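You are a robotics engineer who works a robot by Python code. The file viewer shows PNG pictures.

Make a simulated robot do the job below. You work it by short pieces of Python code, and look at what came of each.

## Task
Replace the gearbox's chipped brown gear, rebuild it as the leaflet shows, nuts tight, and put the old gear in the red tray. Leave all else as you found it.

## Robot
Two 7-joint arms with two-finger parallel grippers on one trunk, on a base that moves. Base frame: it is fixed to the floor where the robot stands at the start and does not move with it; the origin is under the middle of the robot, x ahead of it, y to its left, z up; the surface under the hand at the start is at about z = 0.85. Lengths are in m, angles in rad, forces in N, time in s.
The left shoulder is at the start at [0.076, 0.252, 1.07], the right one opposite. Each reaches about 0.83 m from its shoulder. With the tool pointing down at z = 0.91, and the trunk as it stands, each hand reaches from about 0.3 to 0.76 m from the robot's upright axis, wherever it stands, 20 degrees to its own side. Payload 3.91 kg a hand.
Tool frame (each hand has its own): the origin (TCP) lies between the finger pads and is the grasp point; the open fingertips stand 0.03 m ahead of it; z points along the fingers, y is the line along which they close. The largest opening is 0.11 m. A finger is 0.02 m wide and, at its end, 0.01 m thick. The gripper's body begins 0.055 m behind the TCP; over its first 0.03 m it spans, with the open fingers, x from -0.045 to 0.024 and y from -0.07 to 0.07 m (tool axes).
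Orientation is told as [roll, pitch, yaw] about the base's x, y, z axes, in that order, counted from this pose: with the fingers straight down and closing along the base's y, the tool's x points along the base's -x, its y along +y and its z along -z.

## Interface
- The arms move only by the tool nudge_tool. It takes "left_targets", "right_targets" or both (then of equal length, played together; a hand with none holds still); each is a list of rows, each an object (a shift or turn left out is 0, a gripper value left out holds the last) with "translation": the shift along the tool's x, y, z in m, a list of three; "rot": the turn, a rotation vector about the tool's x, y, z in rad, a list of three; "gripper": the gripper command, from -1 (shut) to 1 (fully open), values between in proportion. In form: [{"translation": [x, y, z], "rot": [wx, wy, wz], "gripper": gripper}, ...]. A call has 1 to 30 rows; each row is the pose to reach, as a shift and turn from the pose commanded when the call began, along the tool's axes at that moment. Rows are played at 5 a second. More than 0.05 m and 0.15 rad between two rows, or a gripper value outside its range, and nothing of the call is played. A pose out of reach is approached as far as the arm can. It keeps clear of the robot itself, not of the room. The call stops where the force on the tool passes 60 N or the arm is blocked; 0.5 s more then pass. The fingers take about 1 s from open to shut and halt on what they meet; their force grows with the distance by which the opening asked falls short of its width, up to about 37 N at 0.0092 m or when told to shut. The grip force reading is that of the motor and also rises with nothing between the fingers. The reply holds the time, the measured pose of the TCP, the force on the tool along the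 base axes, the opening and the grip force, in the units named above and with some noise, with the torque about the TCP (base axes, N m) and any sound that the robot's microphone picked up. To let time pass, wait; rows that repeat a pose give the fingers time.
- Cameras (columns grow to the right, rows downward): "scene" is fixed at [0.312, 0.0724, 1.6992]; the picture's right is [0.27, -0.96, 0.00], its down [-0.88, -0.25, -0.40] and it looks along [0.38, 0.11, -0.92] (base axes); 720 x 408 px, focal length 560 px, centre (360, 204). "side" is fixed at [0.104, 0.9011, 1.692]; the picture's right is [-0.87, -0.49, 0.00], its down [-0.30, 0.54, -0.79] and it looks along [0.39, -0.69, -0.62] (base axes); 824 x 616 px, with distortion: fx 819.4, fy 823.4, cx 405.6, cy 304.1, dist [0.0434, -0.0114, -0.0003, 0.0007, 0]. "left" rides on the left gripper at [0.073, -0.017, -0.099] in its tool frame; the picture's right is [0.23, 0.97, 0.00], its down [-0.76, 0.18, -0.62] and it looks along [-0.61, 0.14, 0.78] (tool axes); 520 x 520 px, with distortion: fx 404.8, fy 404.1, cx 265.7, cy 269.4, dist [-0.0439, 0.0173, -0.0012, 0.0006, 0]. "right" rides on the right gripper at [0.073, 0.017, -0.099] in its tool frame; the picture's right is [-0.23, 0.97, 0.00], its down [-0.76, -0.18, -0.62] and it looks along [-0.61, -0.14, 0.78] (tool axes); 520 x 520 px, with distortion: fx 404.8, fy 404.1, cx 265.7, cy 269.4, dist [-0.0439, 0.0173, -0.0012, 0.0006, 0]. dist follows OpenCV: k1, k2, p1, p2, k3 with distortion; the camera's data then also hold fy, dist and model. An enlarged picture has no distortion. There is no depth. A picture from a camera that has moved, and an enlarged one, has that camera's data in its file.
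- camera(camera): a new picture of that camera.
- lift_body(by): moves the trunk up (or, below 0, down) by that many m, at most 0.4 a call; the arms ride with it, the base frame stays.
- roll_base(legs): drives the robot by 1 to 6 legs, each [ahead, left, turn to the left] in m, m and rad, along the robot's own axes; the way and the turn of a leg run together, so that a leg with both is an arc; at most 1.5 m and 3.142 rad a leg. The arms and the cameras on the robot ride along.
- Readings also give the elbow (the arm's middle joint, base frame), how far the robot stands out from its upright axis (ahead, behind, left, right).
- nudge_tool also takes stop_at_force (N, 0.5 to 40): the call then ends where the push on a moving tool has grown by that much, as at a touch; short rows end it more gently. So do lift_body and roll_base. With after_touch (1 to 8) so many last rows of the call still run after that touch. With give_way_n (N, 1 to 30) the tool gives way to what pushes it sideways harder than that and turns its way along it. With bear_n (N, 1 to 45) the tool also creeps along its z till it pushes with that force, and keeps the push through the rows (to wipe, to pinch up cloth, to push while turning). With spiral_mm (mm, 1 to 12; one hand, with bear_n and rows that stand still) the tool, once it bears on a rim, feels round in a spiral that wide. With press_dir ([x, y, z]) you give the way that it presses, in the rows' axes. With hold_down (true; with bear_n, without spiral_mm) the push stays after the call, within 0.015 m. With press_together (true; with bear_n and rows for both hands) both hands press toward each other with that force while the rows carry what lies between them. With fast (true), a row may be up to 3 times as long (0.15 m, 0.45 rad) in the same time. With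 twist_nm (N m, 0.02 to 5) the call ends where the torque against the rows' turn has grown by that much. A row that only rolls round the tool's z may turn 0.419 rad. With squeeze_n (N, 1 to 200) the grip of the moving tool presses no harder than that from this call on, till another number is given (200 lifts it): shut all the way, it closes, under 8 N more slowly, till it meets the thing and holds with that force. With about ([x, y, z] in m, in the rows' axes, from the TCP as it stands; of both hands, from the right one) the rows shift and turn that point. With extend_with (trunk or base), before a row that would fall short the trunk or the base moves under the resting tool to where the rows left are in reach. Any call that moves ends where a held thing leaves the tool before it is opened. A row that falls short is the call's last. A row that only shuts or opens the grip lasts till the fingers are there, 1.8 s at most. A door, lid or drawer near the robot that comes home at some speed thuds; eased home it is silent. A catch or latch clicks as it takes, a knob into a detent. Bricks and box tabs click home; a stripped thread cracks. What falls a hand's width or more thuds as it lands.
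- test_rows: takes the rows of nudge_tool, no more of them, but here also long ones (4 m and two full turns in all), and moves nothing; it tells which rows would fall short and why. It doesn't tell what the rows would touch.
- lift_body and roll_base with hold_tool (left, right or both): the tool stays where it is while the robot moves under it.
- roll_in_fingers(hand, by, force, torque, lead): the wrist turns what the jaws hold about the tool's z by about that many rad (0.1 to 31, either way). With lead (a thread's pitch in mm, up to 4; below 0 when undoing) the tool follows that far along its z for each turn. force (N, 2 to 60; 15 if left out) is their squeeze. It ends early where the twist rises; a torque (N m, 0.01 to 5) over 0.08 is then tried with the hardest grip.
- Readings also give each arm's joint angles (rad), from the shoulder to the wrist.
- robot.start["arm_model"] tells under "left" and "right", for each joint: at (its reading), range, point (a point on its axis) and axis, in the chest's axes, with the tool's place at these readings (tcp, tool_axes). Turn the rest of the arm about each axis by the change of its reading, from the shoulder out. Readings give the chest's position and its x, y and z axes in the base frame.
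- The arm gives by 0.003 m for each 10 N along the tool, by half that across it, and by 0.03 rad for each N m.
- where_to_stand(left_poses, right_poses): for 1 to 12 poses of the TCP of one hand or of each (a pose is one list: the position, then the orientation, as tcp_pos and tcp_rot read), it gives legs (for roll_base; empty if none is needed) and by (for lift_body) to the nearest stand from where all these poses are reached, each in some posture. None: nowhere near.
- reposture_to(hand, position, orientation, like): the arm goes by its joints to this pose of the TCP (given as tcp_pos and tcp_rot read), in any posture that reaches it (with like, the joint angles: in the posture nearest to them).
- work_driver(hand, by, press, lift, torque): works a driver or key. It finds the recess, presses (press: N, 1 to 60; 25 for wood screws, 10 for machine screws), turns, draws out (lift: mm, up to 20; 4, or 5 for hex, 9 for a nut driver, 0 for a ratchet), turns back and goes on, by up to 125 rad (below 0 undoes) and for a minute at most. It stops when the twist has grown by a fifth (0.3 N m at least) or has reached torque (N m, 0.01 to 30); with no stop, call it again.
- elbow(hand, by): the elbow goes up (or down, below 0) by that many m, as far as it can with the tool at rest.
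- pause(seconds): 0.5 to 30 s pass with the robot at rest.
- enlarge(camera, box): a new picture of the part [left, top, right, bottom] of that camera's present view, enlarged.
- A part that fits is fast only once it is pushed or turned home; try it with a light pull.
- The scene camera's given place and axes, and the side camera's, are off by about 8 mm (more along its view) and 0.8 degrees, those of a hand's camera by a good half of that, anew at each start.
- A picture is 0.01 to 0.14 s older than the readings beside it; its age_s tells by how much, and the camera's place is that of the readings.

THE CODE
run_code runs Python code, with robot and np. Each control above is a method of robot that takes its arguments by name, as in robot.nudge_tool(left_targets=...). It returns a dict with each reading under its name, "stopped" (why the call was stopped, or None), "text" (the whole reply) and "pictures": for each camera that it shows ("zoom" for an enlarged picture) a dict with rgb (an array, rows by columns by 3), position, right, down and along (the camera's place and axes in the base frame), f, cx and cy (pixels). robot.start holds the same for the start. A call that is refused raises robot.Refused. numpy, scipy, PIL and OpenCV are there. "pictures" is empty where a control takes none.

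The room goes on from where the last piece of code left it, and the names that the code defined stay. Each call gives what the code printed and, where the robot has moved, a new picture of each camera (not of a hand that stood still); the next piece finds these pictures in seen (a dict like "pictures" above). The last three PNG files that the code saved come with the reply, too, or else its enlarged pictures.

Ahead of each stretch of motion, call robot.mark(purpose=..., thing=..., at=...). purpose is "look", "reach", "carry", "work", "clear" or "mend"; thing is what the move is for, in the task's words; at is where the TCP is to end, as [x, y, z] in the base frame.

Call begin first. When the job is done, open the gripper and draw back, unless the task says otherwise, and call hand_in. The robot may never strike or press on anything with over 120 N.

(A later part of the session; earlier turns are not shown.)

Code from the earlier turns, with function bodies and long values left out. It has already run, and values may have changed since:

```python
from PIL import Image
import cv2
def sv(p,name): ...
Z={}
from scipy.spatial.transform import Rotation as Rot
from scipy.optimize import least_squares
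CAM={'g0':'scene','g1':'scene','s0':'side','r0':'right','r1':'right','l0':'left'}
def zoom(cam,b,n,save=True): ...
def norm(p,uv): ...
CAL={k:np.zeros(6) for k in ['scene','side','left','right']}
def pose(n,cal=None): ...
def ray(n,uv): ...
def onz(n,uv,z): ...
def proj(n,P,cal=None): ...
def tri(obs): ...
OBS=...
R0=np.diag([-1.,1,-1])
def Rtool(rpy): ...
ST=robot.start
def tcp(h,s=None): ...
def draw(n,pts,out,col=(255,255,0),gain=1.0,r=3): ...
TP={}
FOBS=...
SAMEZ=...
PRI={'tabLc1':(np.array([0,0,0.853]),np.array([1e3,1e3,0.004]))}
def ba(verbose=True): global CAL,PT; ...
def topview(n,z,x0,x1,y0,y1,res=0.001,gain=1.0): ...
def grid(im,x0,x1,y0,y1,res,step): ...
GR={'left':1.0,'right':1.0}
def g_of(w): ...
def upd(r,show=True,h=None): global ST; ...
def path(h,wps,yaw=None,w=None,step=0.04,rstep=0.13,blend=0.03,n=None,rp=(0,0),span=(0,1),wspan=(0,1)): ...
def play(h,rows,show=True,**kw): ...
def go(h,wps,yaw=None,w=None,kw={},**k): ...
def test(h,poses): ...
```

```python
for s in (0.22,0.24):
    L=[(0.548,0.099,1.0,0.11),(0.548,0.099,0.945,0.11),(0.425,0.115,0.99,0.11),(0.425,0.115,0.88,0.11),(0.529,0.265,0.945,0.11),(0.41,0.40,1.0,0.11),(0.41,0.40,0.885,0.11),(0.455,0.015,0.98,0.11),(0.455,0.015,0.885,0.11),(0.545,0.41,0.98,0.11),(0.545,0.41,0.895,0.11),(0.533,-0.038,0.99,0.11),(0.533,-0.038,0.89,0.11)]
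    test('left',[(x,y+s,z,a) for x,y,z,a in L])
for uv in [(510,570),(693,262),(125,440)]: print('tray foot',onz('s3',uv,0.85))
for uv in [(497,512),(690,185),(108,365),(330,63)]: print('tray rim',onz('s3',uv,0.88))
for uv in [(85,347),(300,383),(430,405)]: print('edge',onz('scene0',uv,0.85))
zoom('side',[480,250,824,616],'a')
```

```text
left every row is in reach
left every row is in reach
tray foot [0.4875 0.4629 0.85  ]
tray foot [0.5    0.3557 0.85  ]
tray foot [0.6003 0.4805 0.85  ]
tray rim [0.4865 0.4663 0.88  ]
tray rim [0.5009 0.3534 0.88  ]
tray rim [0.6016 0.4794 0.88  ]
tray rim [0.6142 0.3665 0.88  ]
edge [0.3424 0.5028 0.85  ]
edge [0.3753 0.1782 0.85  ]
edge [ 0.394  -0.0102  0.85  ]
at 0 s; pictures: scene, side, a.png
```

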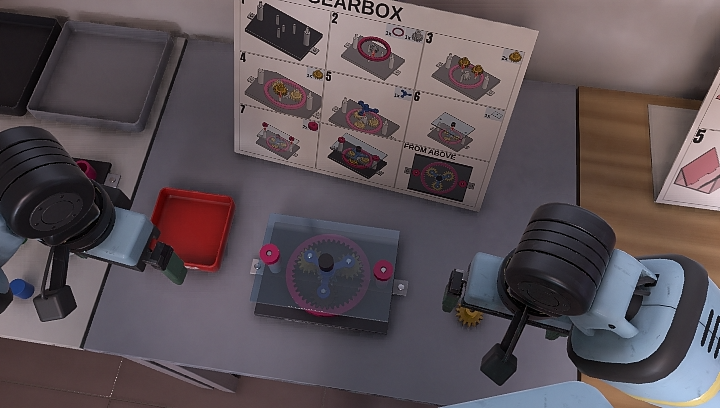

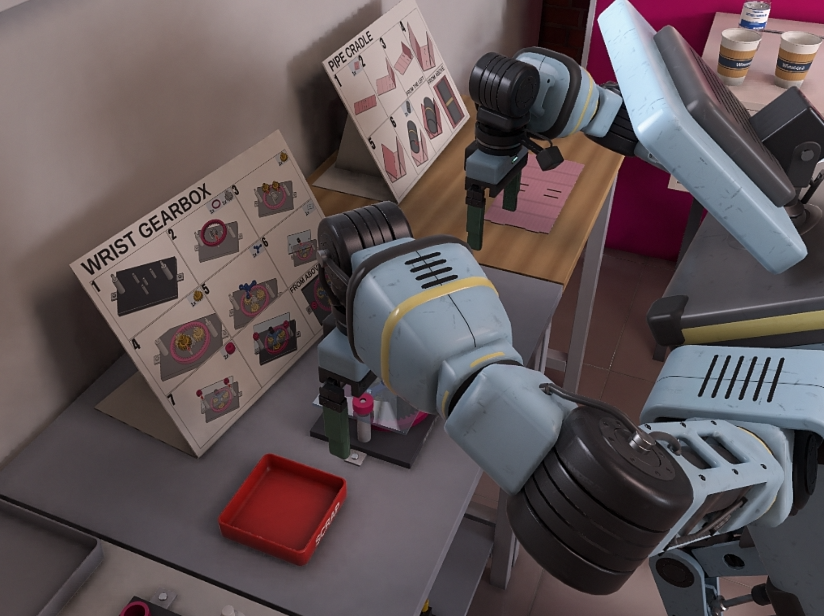

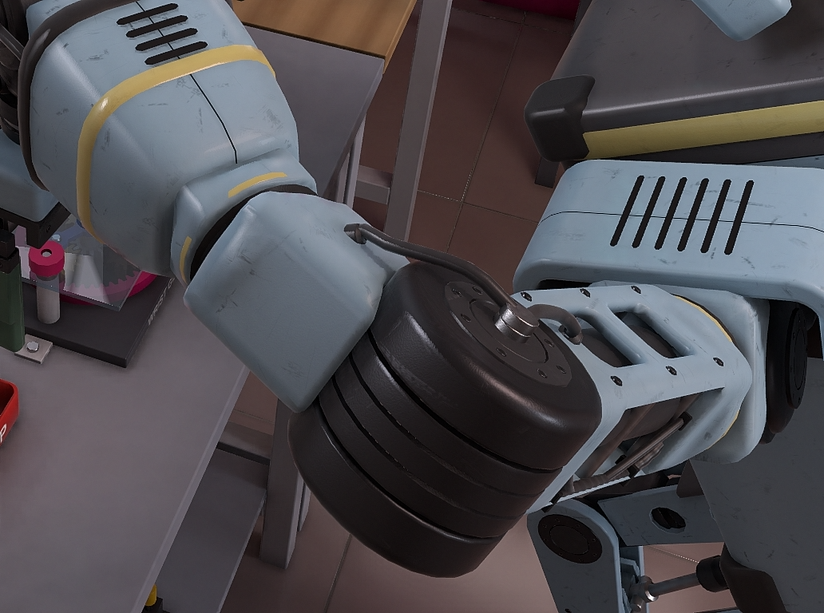

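```python
robot.mark(purpose='reach',thing='right nut of the gearbox',at=[0.44,0.152,1.085])
upd(robot.roll_base(legs=[[0,-0.23,0]]))
print(ST['robot x, y, heading'])
def snap(cam,n):
    r=robot.camera(camera=cam); Z[n]=r['pictures'][cam]; CAM[n]=cam; return r
r=snap('left','L1'); print(r.keys())
def zat(cam,ref,P,half,n,save=True):
    u=proj(ref,P)[0]; H,W=Z[ref]['rgb'].shape[:2]
    cx=np.clip(u[0],half,W-half); cy=np.clip(u[1],half,H-half)
    return zoom(cam,[cx-half,cy-half,cx+half,cy+half],n,save)
```

```text
left t 2.7 pos [0.4393, 0.1536, 1.0847] rot [0.0, 0.001, 0.001] F [0.3, -0.1, -0.4] M [-0.05, -0.04, 0.01] w 0.1097 gf 0.1 q [0.194, 2.14, 0.639, 1.834, 2.136, -1.62, 0.559]
right t 2.7 pos [0.4967, -0.2769, 1.0646] rot [0.0, 0.001, 0.003] F [-0.3, -0.5, 0.5] M [0.0, -0.01, -0.01] w 0.1099 gf 0.1 q [2.246, 0.257, -1.164, 1.536, 1.684, -2.011, 1.328]
  stopped: None | []
[0.0003, -0.2267, -0.004]
dict_keys(['stopped', 'text', 'taken', 'pictures'])
at 3 s; pictures: scene, right, left, side
```

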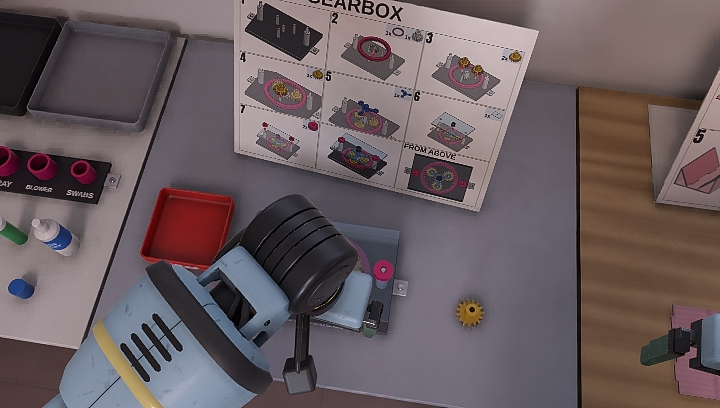

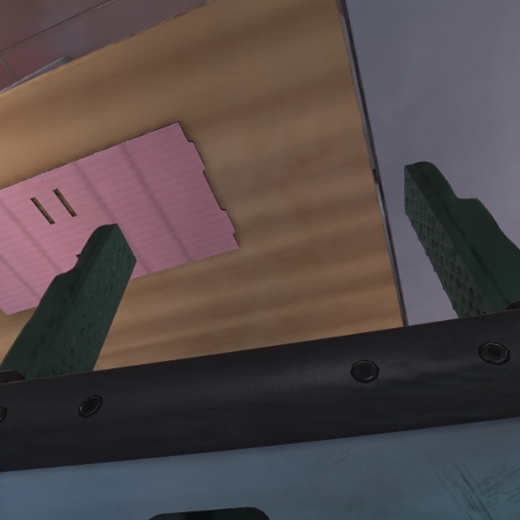

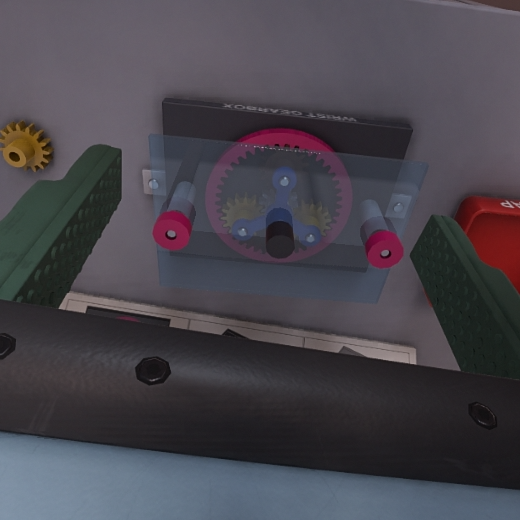

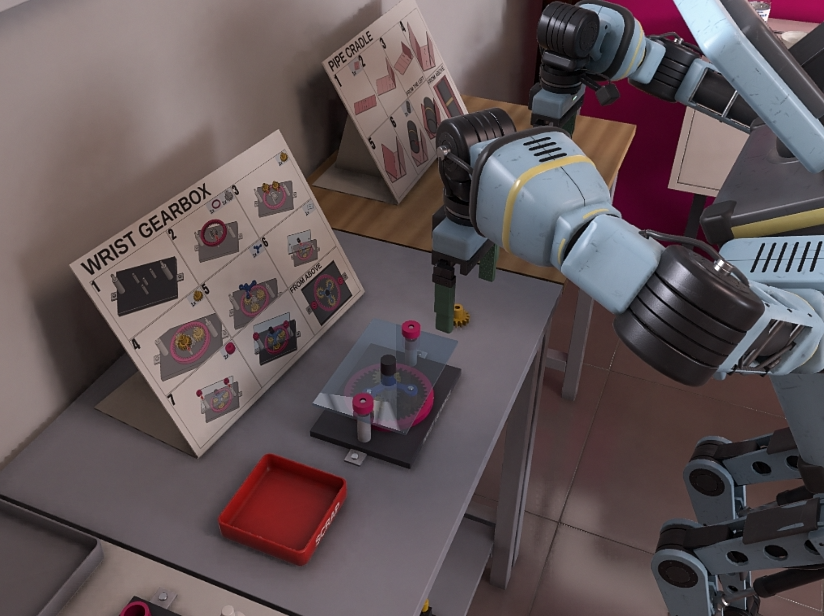

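```python
zoom('left',[135,140,265,270],'l1a');zoom('left',[260,130,420,290],'l1b');zoom('side',[305,310,470,430],'s5')
```

```text
at 3 s; pictures: l1a.png, l1b.png, s5.png
```

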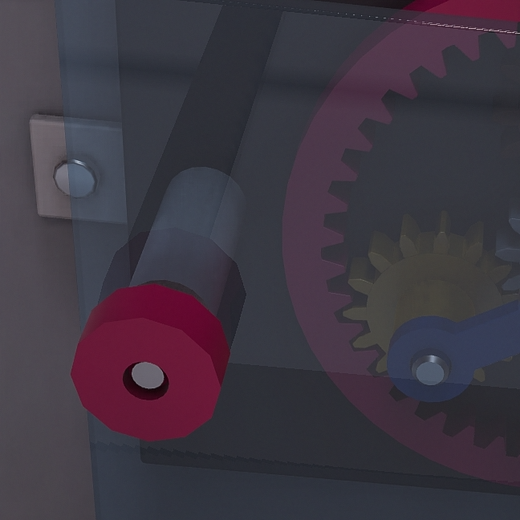

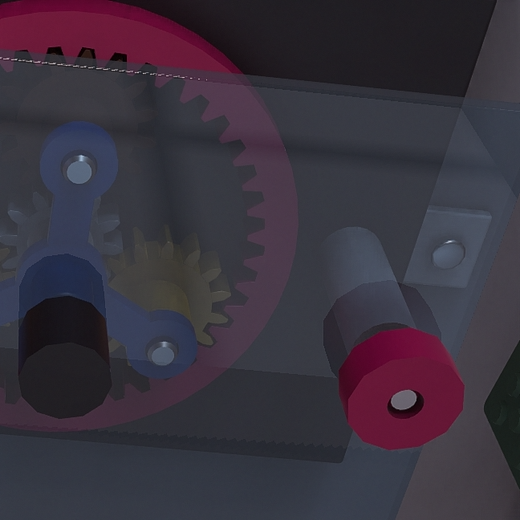

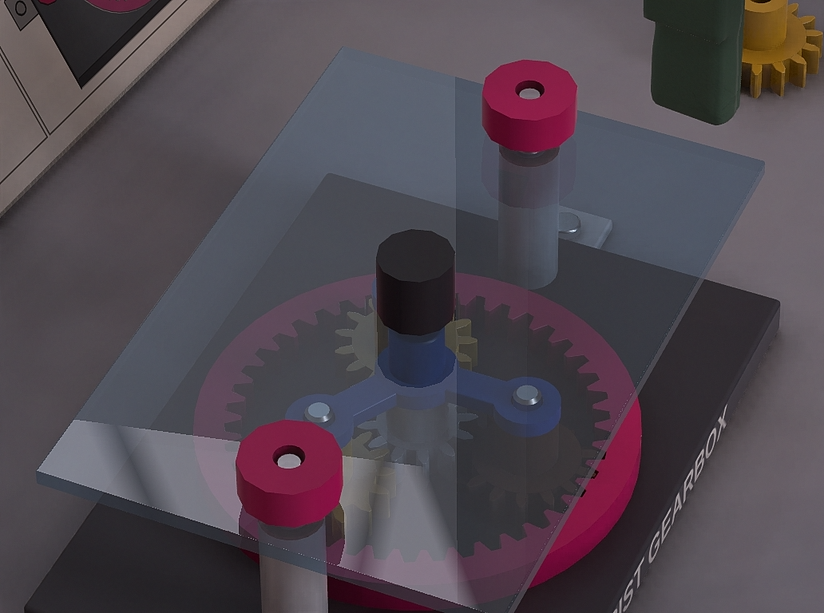

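```python
zoom('left',[0,105,86,191],'l1c');zoom('scene',[420,280,520,348],'g5');zoom('side',[395,270,495,370],'s6')
```

```text
at 3 s; pictures: l1c.png, g5.png, s6.png
```

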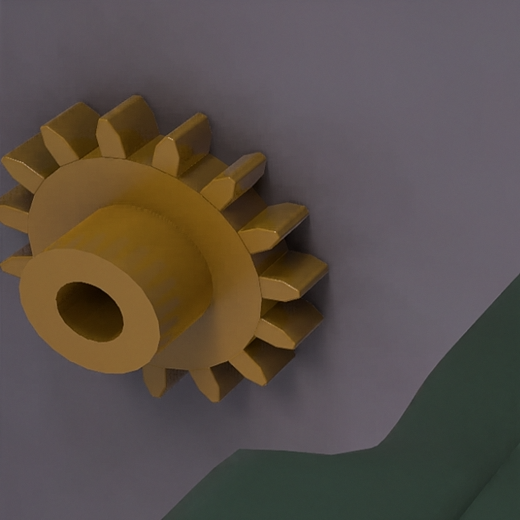

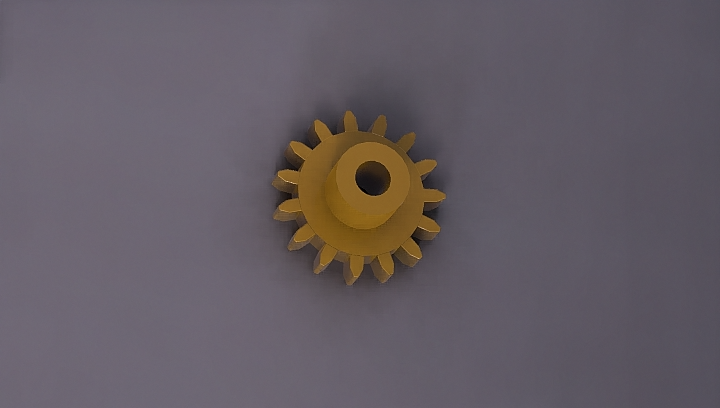

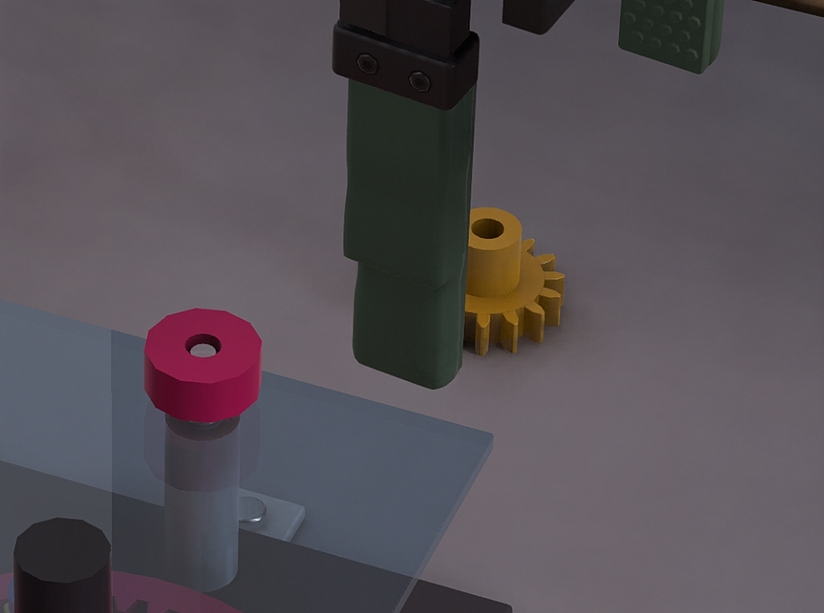

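```python
TP['s6']=tcp('left')+(0.11,)
FOBS+=[('s6',(618,47),-1,-1),('s6',(700,74),1,-1)]
OBS['spare']=[('r1',(254,305)),('g5',(373,178)),('l1c',(90,312)),('s6',(487.5,228.5))]
OBS['studR']=[('g1',(613,172)),('r0',(446,350)),('l1a',(148,375)),('s6',(203,351.5))]
OBS['studL']=[('g4',(314,175)),('s4',(345,153.5)),('l1b',(403,398))]
OBS['nutR']=[('g1',(613,169.5)),('r0',(452,355)),('l1a',(146,379)),('s6',(203,346))]
OBS['nutL']=[('g4',(312,171.5)),('s4',(344,144.5)),('l1b',(405.5,402))]
OBS['tabR']+=[('l1a',(74,179))]; OBS['tabL']+=[('l1b',(449,255))]
OBS['tabRc1']+=[('l1a',(30,114))];OBS['tabRc2']+=[('l1a',(38,216)),('s6',(305,507))];OBS['tabLc1']+=[('l1b',(492,211))]
OBS['pinBL']=[('g4',(645,188)),('s4',(401,55)),('l1b',(162,354))]
OBS['pinBR']=[('g1',(456,131)),('l1a',(430,372))]
OBS['pinN']=[('g1',(341,268)),('l1b',(79,169)),('s5',(527,393))]
OBS['knob']=[('g1',(352,130)),('l1b',(65,380)),('s5',(415,256))]
OBS['covNR']+=[('s6',(493,433))]
OBS['covFR']=[('g0',(578,66)),('s5',(343,47)),('L1',(159,287))]
OBS['baseNR']+=[('s5',(779,300)),('L1',(163,101))]
SAMEZ+=[['nutL','nutR'],['pinBL','pinBR','pinN'],['covNL','covFR']]
ba()
for n,a,b in [('s4',(244,157),(447,140)),('s5',(376,258),(455,255))]:
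    print(np.linalg.norm(onz(n,a,0.93)-onz(n,b,0.93)))
```

```text
scene [ 0.0035 -0.0022  0.01   -0.0024  0.0005  0.0068]
side [ 0.002   0.0044 -0.0039  0.0017 -0.0002 -0.0026]
left [-0.0028  0.0007  0.0018  0.0006 -0.0115  0.0054]
right [ 0.0023 -0.0004 -0.0108  0.0015  0.0034 -0.0093]
fg [-0.0002  0.0004  0.    ] cost 182.51475754720659
tabR [0.5497 0.0706 0.8562] [0.0011 0.0007 0.0016]
tabL [0.524  0.2932 0.8562] [0.001  0.0007 0.0016]
studR [0.547  0.1002 0.9296] [0.001  0.0006 0.0015]
studL [0.5278 0.2631 0.9295] [0.0009 0.0006 0.0015]
pinBL [0.5507 0.2127 0.8949] [0.001  0.0006 0.0015]
covNL [0.4581 0.2712 0.9141] [0.0009 0.0006 0.0015]
covFL [0.5931 0.2864 0.9139] [0.0011 0.0007 0.0015]
baseNL [0.4514 0.2723 0.8609] [0.001  0.0007 0.0016]
spare [ 0.5387 -0.0378  0.8756] [0.0011 0.0007 0.0018]
tabLc1 [0.5108 0.3009 0.8527] [0.001  0.0007 0.0016]
tabRc1 [0.5391 0.0593 0.8526] [0.0011 0.0007 0.0016]
tabRc2 [0.562  0.0621 0.8526] [0.0011 0.0007 0.0016]
baseFL [0.5994 0.2891 0.861 ] [0.0012 0.0008 0.0016]
baseNR [0.4748 0.0745 0.8609] [0.001  0.0007 0.0016]
covNR [0.4813 0.076  0.9141] [0.001  0.0006 0.0015]
nutR [0.547  0.1003 0.9314] [0.001  0.0006 0.0015]
nutL [0.5278 0.2632 0.9313] [0.0009 0.0006 0.0015]
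pinBR [0.5572 0.1546 0.8949] [0.001  0.0006 0.0016]
pinN [0.5036 0.1778 0.8949] [0.001  0.0006 0.0015]
knob [0.5373 0.1818 0.9343] [0.001  0.0006 0.0015]
covFR [0.6158 0.0923 0.9142] [0.0011 0.0007 0.0016]
  big ('tabLc1', 's3', array([0.1353, 2.0886]))
  big ('tabRc2', 'l1a', array([-0.1229, -2.432 ]))
  big ('tabRc2', 's6', array([-57.6829, -15.6684]))
  big ('baseNR', 'right0', array([1.172 , 4.9741]))
  big ('covNR', 'right0', array([0.6959, 2.8031]))
0.028100073960087374
0.02198063501602451
at 3 s; pictures: none, as the robot has not moved
```

```python
OBS['tabRc2']=OBS['tabRc2'][:-1]; OBS['tabRc1']+=[('s6',(305,507))]
for k in ('baseNR','covNR'): OBS[k]=[o for o in OBS[k] if o[0]!='right0']
ba(False); print(CAL['left'],PT['nutR'],PT['nutL'],PT['covNL'])
for n,P,uvs in [('s4','nutL',[(311,213),(366,214),(412,199),(441,172),(266,194)]),('s6','nutR',[(187,384),(218,384),(246,374),(160,374)]),('l1a','nutR',[(153,440),(190,436),(215,414)]),('s5','knob',[(376,258),(455,255)])]:
    print(P,[round(np.degrees(np.arctan2(*(onz(n,u,PT[P][2])-PT[P])[[1,0]]))%30,1) for u in uvs])
robot.mark(purpose='reach',thing='right nut of the gearbox',at=[0.547,0.100,0.950])
go('left',[[PT['nutR'][0],PT['nutR'][1],0.985]],yaw=0.11,w=0.046)
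snap('left','L2'); TP['L2']=tcp('left')+(ST['left_gripper_width'],)
zoom('left',[160,120,400,360],'l2a')
```

```text
[-0.003   0.0004  0.0021 -0.0013 -0.0103  0.0052] [0.5475 0.1007 0.9311] [0.5283 0.2636 0.9311] [0.4587 0.2714 0.9138]
nutL [np.float64(13.1), np.float64(14.5), np.float64(12.4), np.float64(8.2), np.float64(12.9)]
nutR [np.float64(15.0), np.float64(14.0), np.float64(14.2), np.float64(15.9)]
nutR [np.float64(9.4), np.float64(9.4), np.float64(9.7)]
knob [np.float64(4.2), np.float64(2.1)]
left t 4.4 pos [0.5483, 0.0971, 0.9844] rot [0.0, -0.003, 0.106] F [0.2, -0.6, -0.2] M [0.0, 0.02, 0.03] w 0.0459 gf 0.0 q [-0.239, 2.403, 0.71, 1.6, 2.126, -1.318, 0.651]
  stopped: None | ["left joints allow a turn about the tool's z of: [3.665, -2.443]"]
at 4 s; pictures: scene, left, side, l2a.png
```

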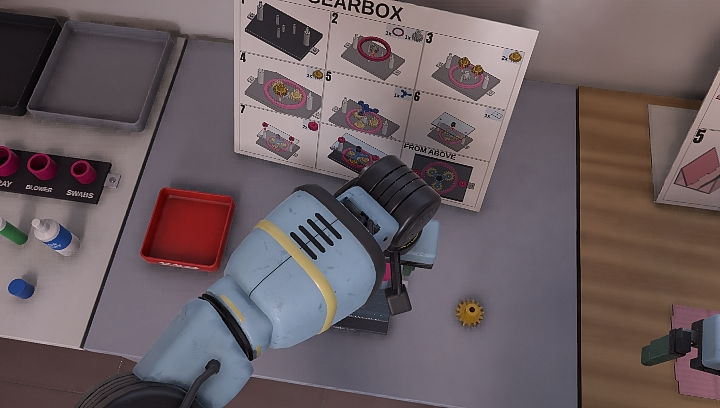

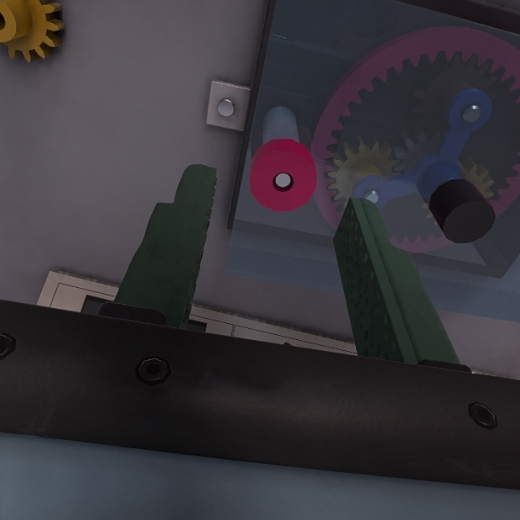

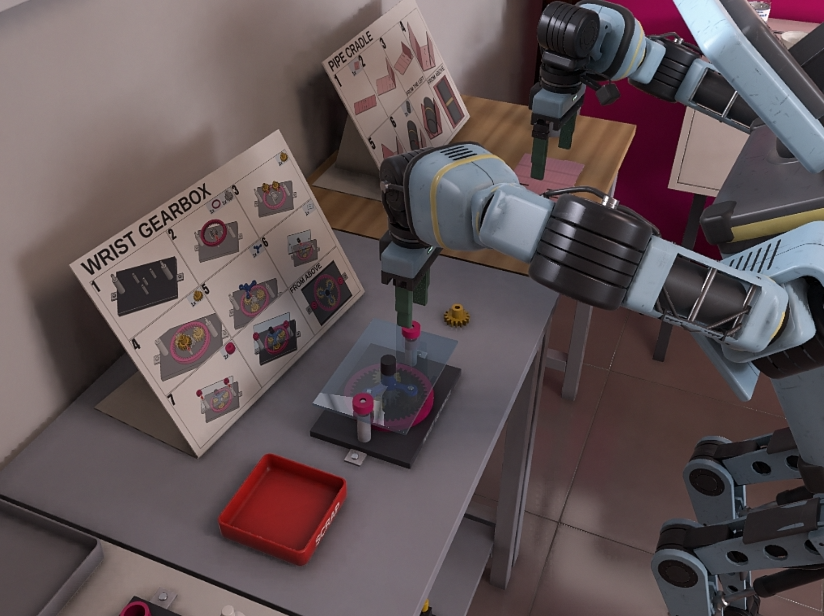

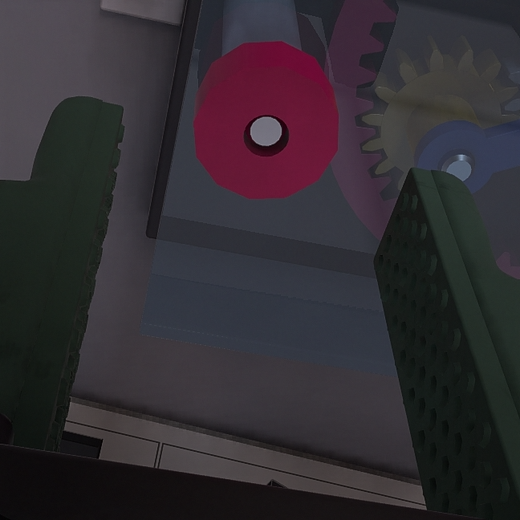

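```python
def camT(p):
    R=np.c_[p['right'],p['down'],p['along']]; U,_,V=np.linalg.svd(R); return np.array(p['position']),U@V
p,R=tcp('left',robot.start); o,Rc=camT(Z['left0']); print(R.T@(o-p),R.T@Rc)
p,R=tcp('left'); o,Rc=camT(ST['pictures']['left']); print(R.T@(o-p),R.T@Rc)
for i in range(5):
    r=robot.camera(camera='left'); print(r['pictures']['left']['position'],r['pictures']['left']['right'],r['taken'])
print(ST['pictures']['left']['position'],Z['L2']['position'])
zoom('left',[340,70,510,240],'l2b');zoom('left',[190,70,340,220],'l2c');zoom('side',[370,270,470,350],'s7')
```

```text
[ 0.0729 -0.0173 -0.0987] [[ 0.2288 -0.7602 -0.608 ]
 [ 0.9735  0.1789  0.1426]
 [ 0.0004 -0.6245  0.781 ]]
Traceback (most recent call last):
  File "code16", line 5, in <module>
    p,R=tcp('left'); o,Rc=camT(ST['pictures']['left']); print(R.T@(o-p),R.T@Rc)
                               ~~~~~~~~~~~~~~^^^^^^^^
KeyError: 'left'
at 4 s; pictures: none, as the robot has not moved
```

```python
p,R=tcp('left'); o,Rc=camT(Z['L2']); print(R.T@(o-p),R.T@Rc)
for i in range(5):
    r=robot.camera(camera='left'); print(r['pictures']['left']['position'],r['pictures']['left']['right'],r['taken'])
print(Z['L2']['position'])
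zoom('left',[340,70,510,240],'l2b');zoom('left',[190,70,340,220],'l2c');zoom('side',[370,270,470,350],'s7')
```

```text
[ 0.0738 -0.0169 -0.0984] [[ 0.2278 -0.7616 -0.6067]
 [ 0.9737  0.1776  0.1427]
 [-0.0009 -0.6232  0.782 ]]
[0.4764 0.0725 1.0826] [-0.3296  0.9441  0.0002] 
[0.4764 0.0725 1.0826] [-0.3296  0.9441  0.0002] 
[0.4764 0.0725 1.0826] [-0.3296  0.9441  0.0002] 
[0.4764 0.0725 1.0826] [-0.3296  0.9441  0.0002] 
[0.4764 0.0725 1.0826] [-0.3296  0.9441  0.0002] 
[0.4764 0.0725 1.0826]
at 4 s; pictures: l2b.png, l2c.png, s7.png
```

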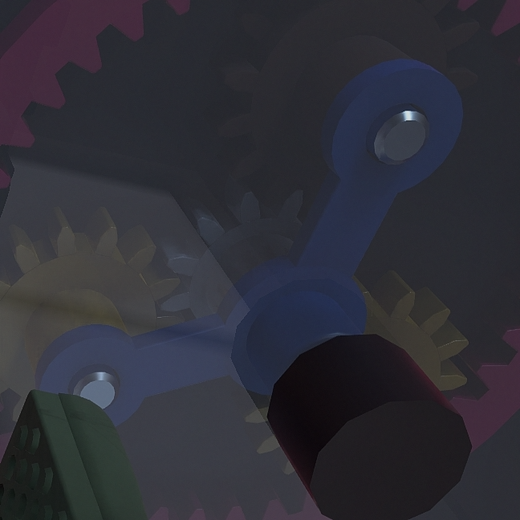

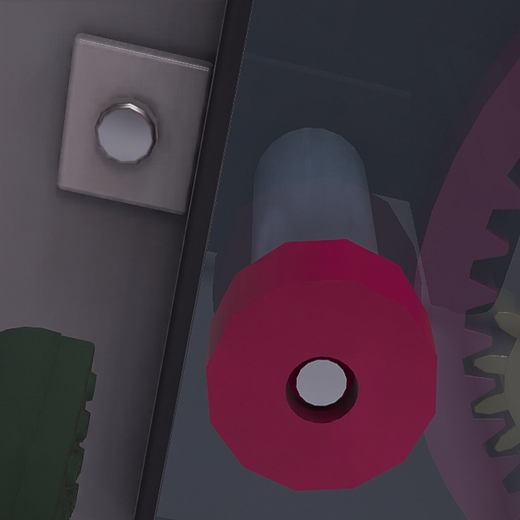

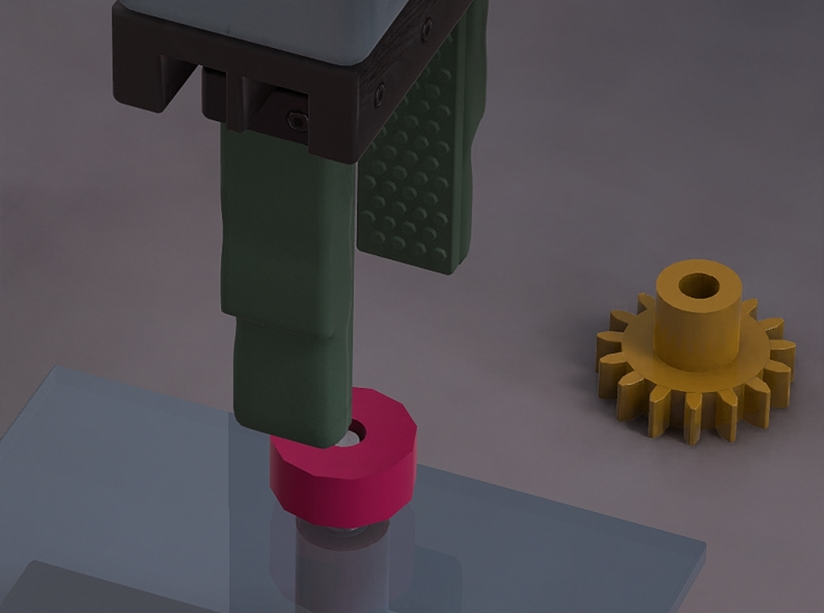

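```python
sa=0.6243; ca=np.sqrt(1-sa*sa); rr=np.array([0.2278,0.9737,0]); rr/=np.linalg.norm(rr)
al=np.array([-sa*rr[1],sa*rr[0],ca]); RM=np.c_[rr,np.cross(al,rr),al]; TM=np.array([0.0730,-0.0171,-0.0986])
tcp_read=tcp
def tcp_of(pic):
    o,Rc=camT(pic); R=Rc@RM.T; return o-R@TM,R
def tcp(h,s=None):
    if h=='left' and s is None: return tcp_of(robot.camera(camera='left')['pictures']['left'])
    return tcp_read(h,s)
def rpy(R): return Rot.from_matrix(R@R0).as_euler('xyz')
def where():
    p,R=tcp('left'); print('TCP',p,rpy(R)); return p,R
where()
for n in ('fleft0','fleft1'): TP[n]=tcp_of(Z['left0'])+(0.1097,)
TP['s6']=tcp_of(Z['L1'])+(0.1097,)
for n in ('l2a','l2b','l2c','s7'): TP[n]=tcp_of(Z['L2'])+(0.0459,)
FOBS+=[('l2b',(34,389),1,1),('l2a',(374,260),-1,1),('l2c',(96,341),1,-1),('s7',(356,248),-1,-1),('s7',(452,275),1,-1)]
OBS['spare']+=[('s7',(699,286))]
OBS['studR']+=[('l2c',(321,383))];OBS['nutR']+=[('l2c',(322,390))];OBS['tabR']+=[('l2c',(125,135))]
OBS['pinN']+=[('l2b',(400,140))];OBS['pinBR']+=[('l2b',(97,395))]
ba()
print([round(np.degrees(np.arctan2(*(onz('l2c',u,PT['nutR'][2])-PT['nutR'])[[1,0]]))%30,1) for u in [(301,491),(362,487),(412,454),(437,401),(247,467),(212,423)]])
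def height(n,uv,P):
    o,d=ray(n,uv); t=np.dot(P[:2]-o[:2],d[:2])/np.dot(d[:2],d[:2]); return (o+t*d)[2]
v=onz('s7',(365,478),PT['nutR'][2]); print('nut bottom',height('s7',(365,526),v))
v=onz('s7',(694,408),0.862); print('tooth',v,np.linalg.norm(v[:2]-PT['spare'][:2]),height('s7',(692,446),v))
v=onz('s7',(700,312),PT['spare'][2]); print('hub',np.linalg.norm(v[:2]-PT['spare'][:2]),height('s7',(697,370),v))
```

```text
TCP [0.5473 0.0973 0.9841] [ 0.0006 -0.0015  0.106 ]
scene [ 0.0021 -0.0008  0.0091  0.0012  0.0028  0.0052]
side [ 0.0001  0.0028 -0.0039  0.0007  0.0004 -0.0032]
left [-0.0029  0.0002  0.0017 -0.0045 -0.0121  0.0041]
right [ 0.0026 -0.0018 -0.0118 -0.0083  0.0011 -0.0089]
fg [-0.0002  0.0007 -0.    ] cost 34.30319141654316
tabR [0.5517 0.0703 0.8561] [0.0006 0.0004 0.0013]
tabL [0.5255 0.2932 0.8561] [0.0007 0.0005 0.0013]
studR [0.5483 0.1001 0.9296] [0.0006 0.0003 0.0012]
studL [0.5291 0.2632 0.9296] [0.0006 0.0004 0.0012]
pinBL [0.5523 0.2126 0.8946] [0.0006 0.0004 0.0012]
covNL [0.4594 0.271  0.914 ] [0.0006 0.0004 0.0012]
covFL [0.5947 0.2864 0.9139] [0.0007 0.0005 0.0012]
baseNL [0.4528 0.2721 0.8607] [0.0007 0.0005 0.0013]
spare [ 0.5405 -0.0385  0.8751] [0.0007 0.0004 0.0014]
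tabLc1 [0.5122 0.3008 0.8527] [0.0007 0.0005 0.0013]
tabRc1 [0.5412 0.059  0.8525] [0.0007 0.0004 0.0013]
tabRc2 [0.5646 0.0617 0.8527] [0.0007 0.0004 0.0013]
baseFL [0.6011 0.2891 0.8608] [0.0008 0.0006 0.0013]
baseNR [0.4766 0.0742 0.8607] [0.0007 0.0005 0.0013]
covNR [0.483  0.0758 0.914 ] [0.0006 0.0005 0.0012]
nutR [0.5484 0.1002 0.9314] [0.0006 0.0003 0.0012]
nutL [0.5291 0.2633 0.9313] [0.0006 0.0004 0.0012]
pinBR [0.5591 0.1546 0.8946] [0.0006 0.0004 0.0012]
pinN [0.5054 0.1775 0.8944] [0.0006 0.0004 0.0012]
knob [0.5387 0.1817 0.9343] [0.0006 0.0004 0.0013]
covFR [0.6174 0.0922 0.9141] [0.0007 0.0005 0.0012]
  big ('tabL', 'l0', array([ 2.084 , -0.3721]))
[np.float64(9.2), np.float64(10.7), np.float64(11.6), np.float64(13.2), np.float64(7.6), np.float64(6.7)]
nut bottom 0.9195739421588173
tooth [ 0.5299 -0.0165  0.862 ] 0.024393813285437063 0.8517650327552928
hub 0.008821680761051701 0.8595766227369076
at 4 s; pictures: none, as the robot has not moved
```

```python
N=PT['nutR']
robot.mark(purpose='reach',thing='right nut of the gearbox',at=[N[0],N[1],0.9505])
go('left',[[N[0],N[1],0.9505]],yaw=-0.087,w=0.038,n=5)
where()
snap('left','L3'); TP['l3a']=tcp('left')+(ST['left_gripper_width'],)
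zoom('left',[190,140,370,320],'l3a');zoom('side',[380,295,450,360],'s8')
```

```text
left t 5.7 pos [0.5475, 0.1016, 0.9512] rot [0.0, -0.004, -0.082] F [0.6, 0.9, -0.6] M [0.0, 0.01, 0.0] w 0.0392 gf 0.0 q [-0.3, 2.375, 0.714, 1.623, 2.068, -1.265, 0.476]
  stopped: None | ["left joints allow a turn about the tool's z of: [3.491, -2.618]"]
TCP [0.5474 0.1026 0.951 ] [ 0.0003 -0.0042 -0.0862]
at 6 s; pictures: scene, left, side, l3a.png, s8.png
```

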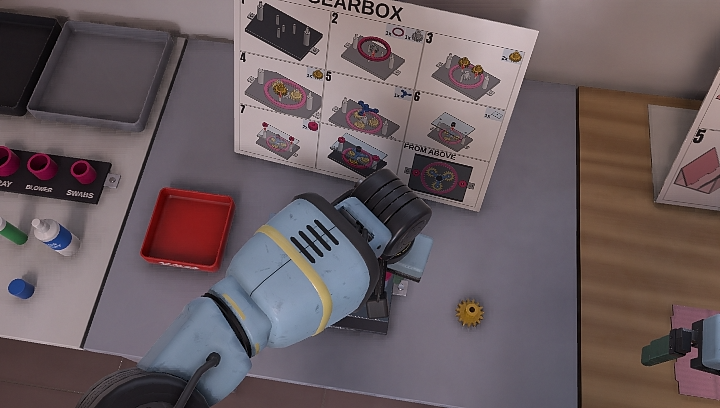

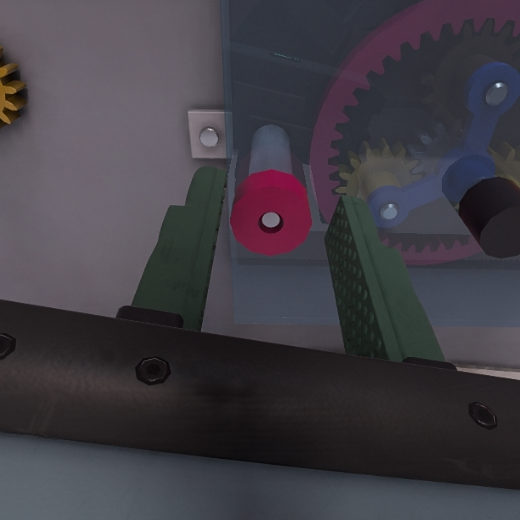

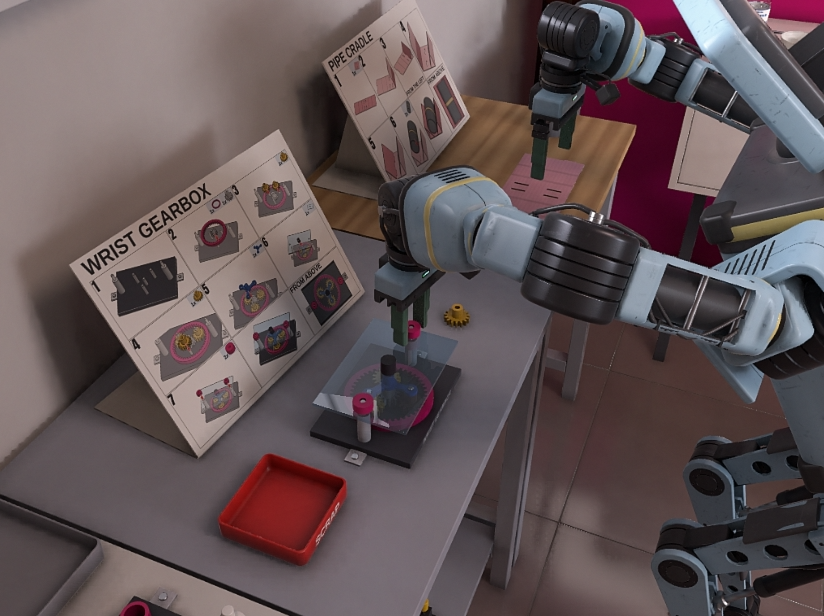

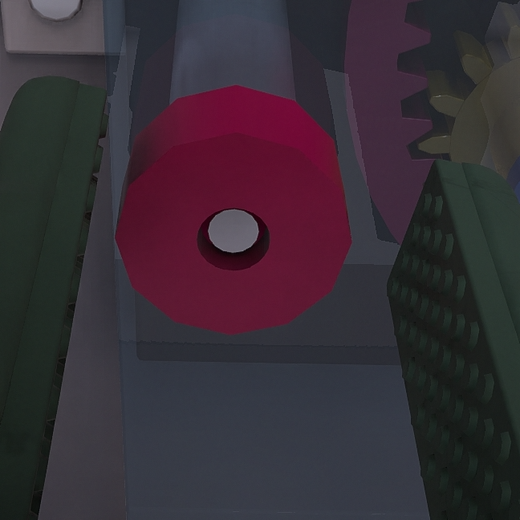

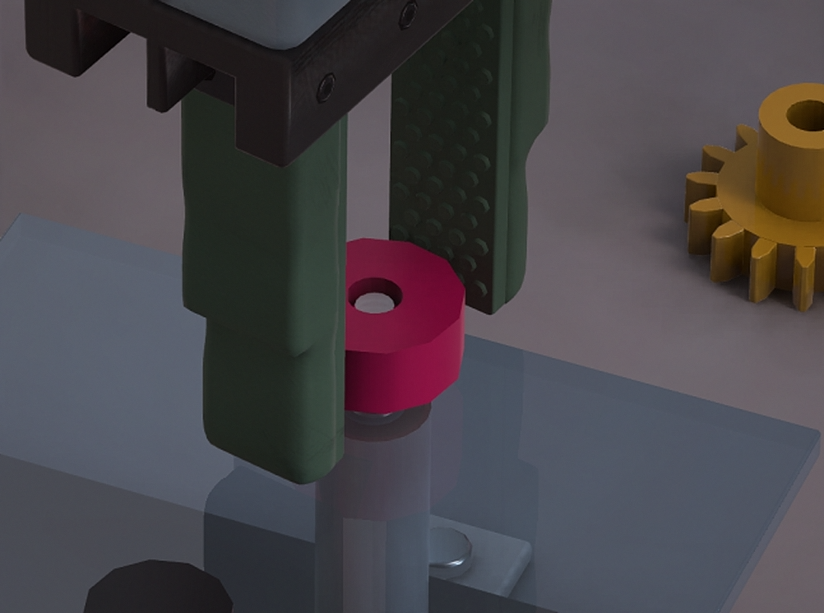

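```python
zoom('left',[350,60,520,230],'l3b')
print(onz('l3a',(233,239),PT['nutR'][2]),onz('l3a',(233.5,231),PT['studR'][2]),PT['nutR'])
print(onz('l2c',(322,390),PT['nutR'][2]))
print(proj('l3b',[PT['pinN'],PT['pinBR']]))
print(ST['text'])
```

```text
[0.548  0.0998 0.9314] [0.548  0.0998 0.9296] [0.5484 0.1002 0.9314]
[0.5483 0.1001 0.9314]
[[448.8524 109.4612]
 [121.172  468.0133]]
time_s: 5.7
left_tcp_pos: [0.5475, 0.1016, 0.9512]
left_tcp_rot: [0.0, -0.004, -0.082]
left_contact_force: [0.6, 0.9, -0.6]
left_moment: [0.0, 0.01, 0.0]
left_gripper_width: 0.0392
left_grasp_force: 0.0
left_joint angles: [-0.3, 2.375, 0.714, 1.623, 2.068, -1.265, 0.476]
left_elbow: [0.2839, 0.2397, 1.2176]
right_tcp_pos: [0.4961, -0.2788, 1.0663]
right_tcp_rot: [0.0, 0.001, 0.003]
right_contact_force: [0.8, 0.0, -0.6]
right_moment: [-0.01, 0.0, 0.02]
right_gripper_width: 0.1099
right_grasp_force: 0.1
right_joint angles: [2.25, 0.257, -1.162, 1.534, 1.684, -2.011, 1.328]
right_elbow: [0.4012, -0.5398, 1.1204]
left joints allow a turn about the tool's z of: [3.491, -2.618]
trunk travel left (down, up): [-0.333, 0.181]
robot x, y, heading: [0.0003, -0.227, -0.004]
stands out: [0.599, 0.31, 0.55, 0.383]
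chest position: [0.0582, -0.2301, 1.0795]
chest axes: [[0.8497, 0.0011, -0.5273], [-0.0014, 1.0, 0.0], [0.5273, 0.0007, 0.8497]]
at 6 s; pictures: l3b.png
```

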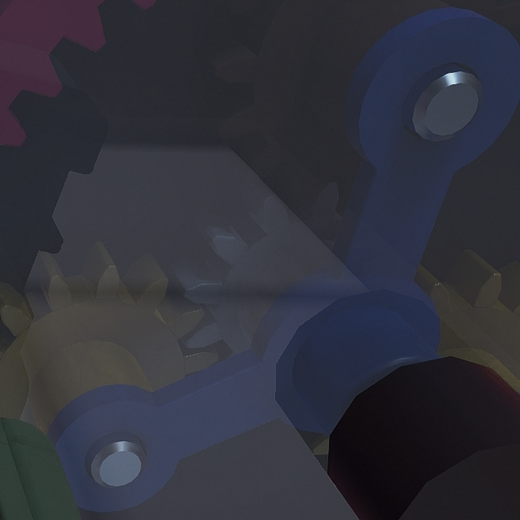

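```python
TP['s8']=TP['l3a']
FOBS+=[('l3a',(437,159),1,1),('l3a',(386,292),-1,1),('s8',(494,315),1,-1)]
OBS['studR']+=[('l3a',(233.5,231))];OBS['nutR']+=[('l3a',(233,239))]
OBS['pinN']+=[('l3b',(448,110))];OBS['pinBR']+=[('l3b',(120,469))]
ba(False); print(CAL['left'],PT['nutR'],PT['nutL'],PT['pinN'],PT['covNL'])
N=PT['nutR']
go('left',[[N[0],N[1],N[2]+0.0192]],w=0.034,n=3)
where()
```

```text
[-0.0028  0.0003  0.0012 -0.0037 -0.0126  0.0035] [0.5479 0.0999 0.9316] [0.5287 0.2631 0.9316] [0.505  0.1773 0.8948] [0.459  0.2708 0.9143]
left t 6.7 pos [0.5498, 0.0993, 0.9513] rot [0.0, -0.004, -0.082] F [0.0, -0.5, 0.7] M [0.01, 0.02, -0.03] w 0.0355 gf 0.0 q [-0.302, 2.384, 0.717, 1.621, 2.073, -1.265, 0.482]
  stopped: None | ["left joints allow a turn about the tool's z of: [3.491, -2.618]"]
TCP [0.5485 0.099  0.9524] [-0.0029 -0.0031 -0.0829]
at 7 s; pictures: scene, left, side
```

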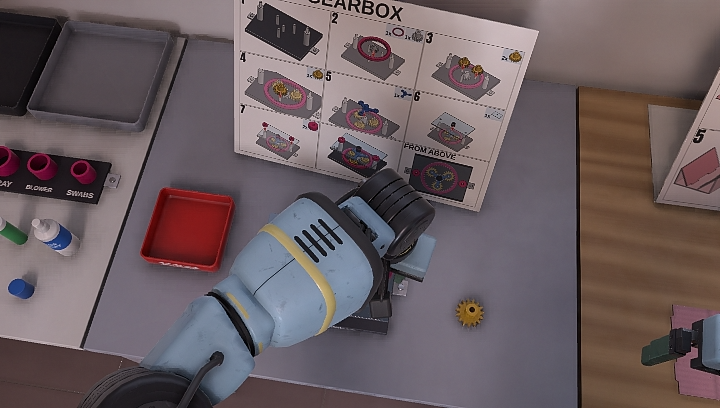

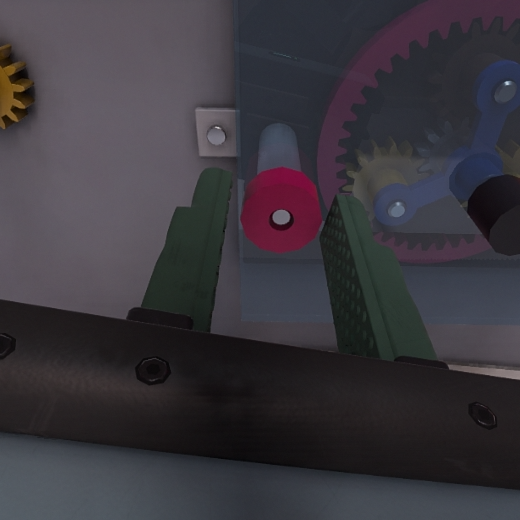

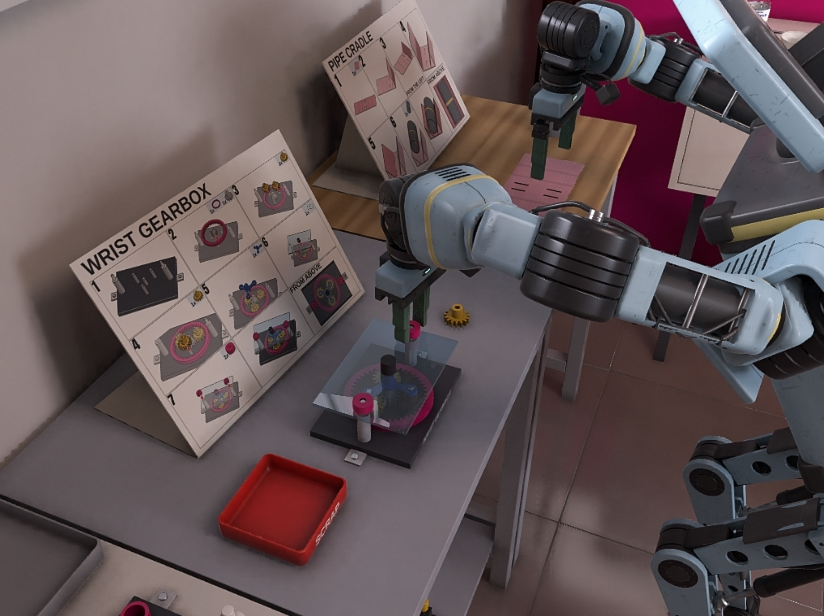

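```python
print(tcp_of(Z['L1'])[0])
def rect(n,P,half,res=0.00005,gain=1.0):
    return topview(n,P[2],P[0]-half,P[0]+half,P[1]-half,P[1]+half,res,gain)
from scipy import ndimage as ndi
def find_disc(n,P,r,search=0.003,sign=1):
    res=0.00005; half=r+search+0.001
    im=rect(n,P,half,res).astype(np.float32); g=im[...,1]
    k=int((r+0.0005)/res); yy,xx=np.mgrid[-k:k+1,-k:k+1]; d=np.hypot(xx,yy)*res
    gx=ndi.gaussian_filter(g,1.5,order=(0,1)); gy=ndi.gaussian_filter(g,1.5,order=(1,0)); m=np.hypot(gx,gy)+0.8
    ring=np.exp(-((d-r)/0.00012)**2); ring/=ring.sum(); dd=np.hypot(xx,yy)+1e-9
    sc=-sign*(cv2.filter2D(gx/m,-1,(ring*xx/dd).astype(np.float32))+cv2.filter2D(gy/m,-1,(ring*yy/dd).astype(np.float32)))
    sc[:k]=sc[-k:]=-1; sc[:,:k]=sc[:,-k:]=-1
    i,j=np.unravel_index(sc.argmax(),sc.shape)
    Q=np.array([P[0]+half-i*res,P[1]+half-j*res,P[2]])
    v=np.clip(im*1.6,0,255).astype(np.uint8); cv2.circle(v,(int(j),int(i)),int(r/res),(0,255,0),1)
    return Q,proj(n,Q)[0],sc.max(),cv2.resize(v,(260,260))
RAD={'studR':0.00295,'studL':0.00295,'pinN':0.0028,'pinBR':0.0028,'pinBL':0.0028}
CNT=[0]
def marks(keys,out='m.png'):
    CNT[0]+=1; ref=f'M{CNT[0]}'; snap('left',ref); vs=[]; ob={}
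    for k in keys:
        n=ref+k; zat('left',ref,PT[k],43,n,False)
        Q,uv,s,v=find_disc(n,PT[k],RAD[k]); vs.append(v); ob[k]=(n,tuple(uv)); print(k,'off mm',(Q-PT[k])[:2]*1000,'score',round(float(s),2))
    Image.fromarray(np.hstack(vs)).save(out)
    return ref,ob
ref,ob=marks(['studR','pinN','pinBR'])
p,R=tcp('left'); print('stud rel. to TCP',onz(*ob['studR'],PT['studR'][2])-p)
```

```text
[0.4382 0.1535 1.0851]
studR off mm [ 0.25 -0.2 ] score 0.84
pinN off mm [0.  0.3] score 0.3
pinBR off mm [0.25 0.  ] score 0.38
stud rel. to TCP [-0.0004  0.0007 -0.0225]
at 7 s; pictures: m.png
```

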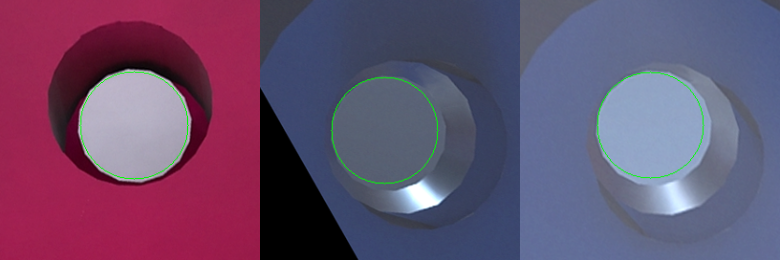

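```python
RAD={'studR':0.0031,'studL':0.0031,'pinN':0.003,'pinBR':0.003,'pinBL':0.003}
robot.mark(purpose='work',thing='right nut of the gearbox',at=[N[0],N[1],0.962])
r=upd(robot.roll_in_fingers(hand='left',by=-6.28,force=20,torque=1.0,lead=-2.0),h='left')
where()
snap('left','L4');zoom('left',[190,140,370,320],'l4a');zoom('side',[380,295,450,360],'s9')
```

```text
left t 26.4 pos [0.5494, 0.1, 0.9545] rot [-0.001, 0.005, -0.077] F [-0.1, -0.4, -0.5] M [0.02, 0.0, 0.02] w 0.0409 gf 0.1 q [-0.325, 2.367, 0.766, 1.609, 2.056, -1.307, 0.492]
  stopped: None | ['fingers rolled: -6.283', 'strokes: 4']
TCP [0.5493 0.0989 0.9554] [-0.0043  0.0068 -0.0779]
at 26 s; pictures: scene, left, side, l4a.png, s9.png
```

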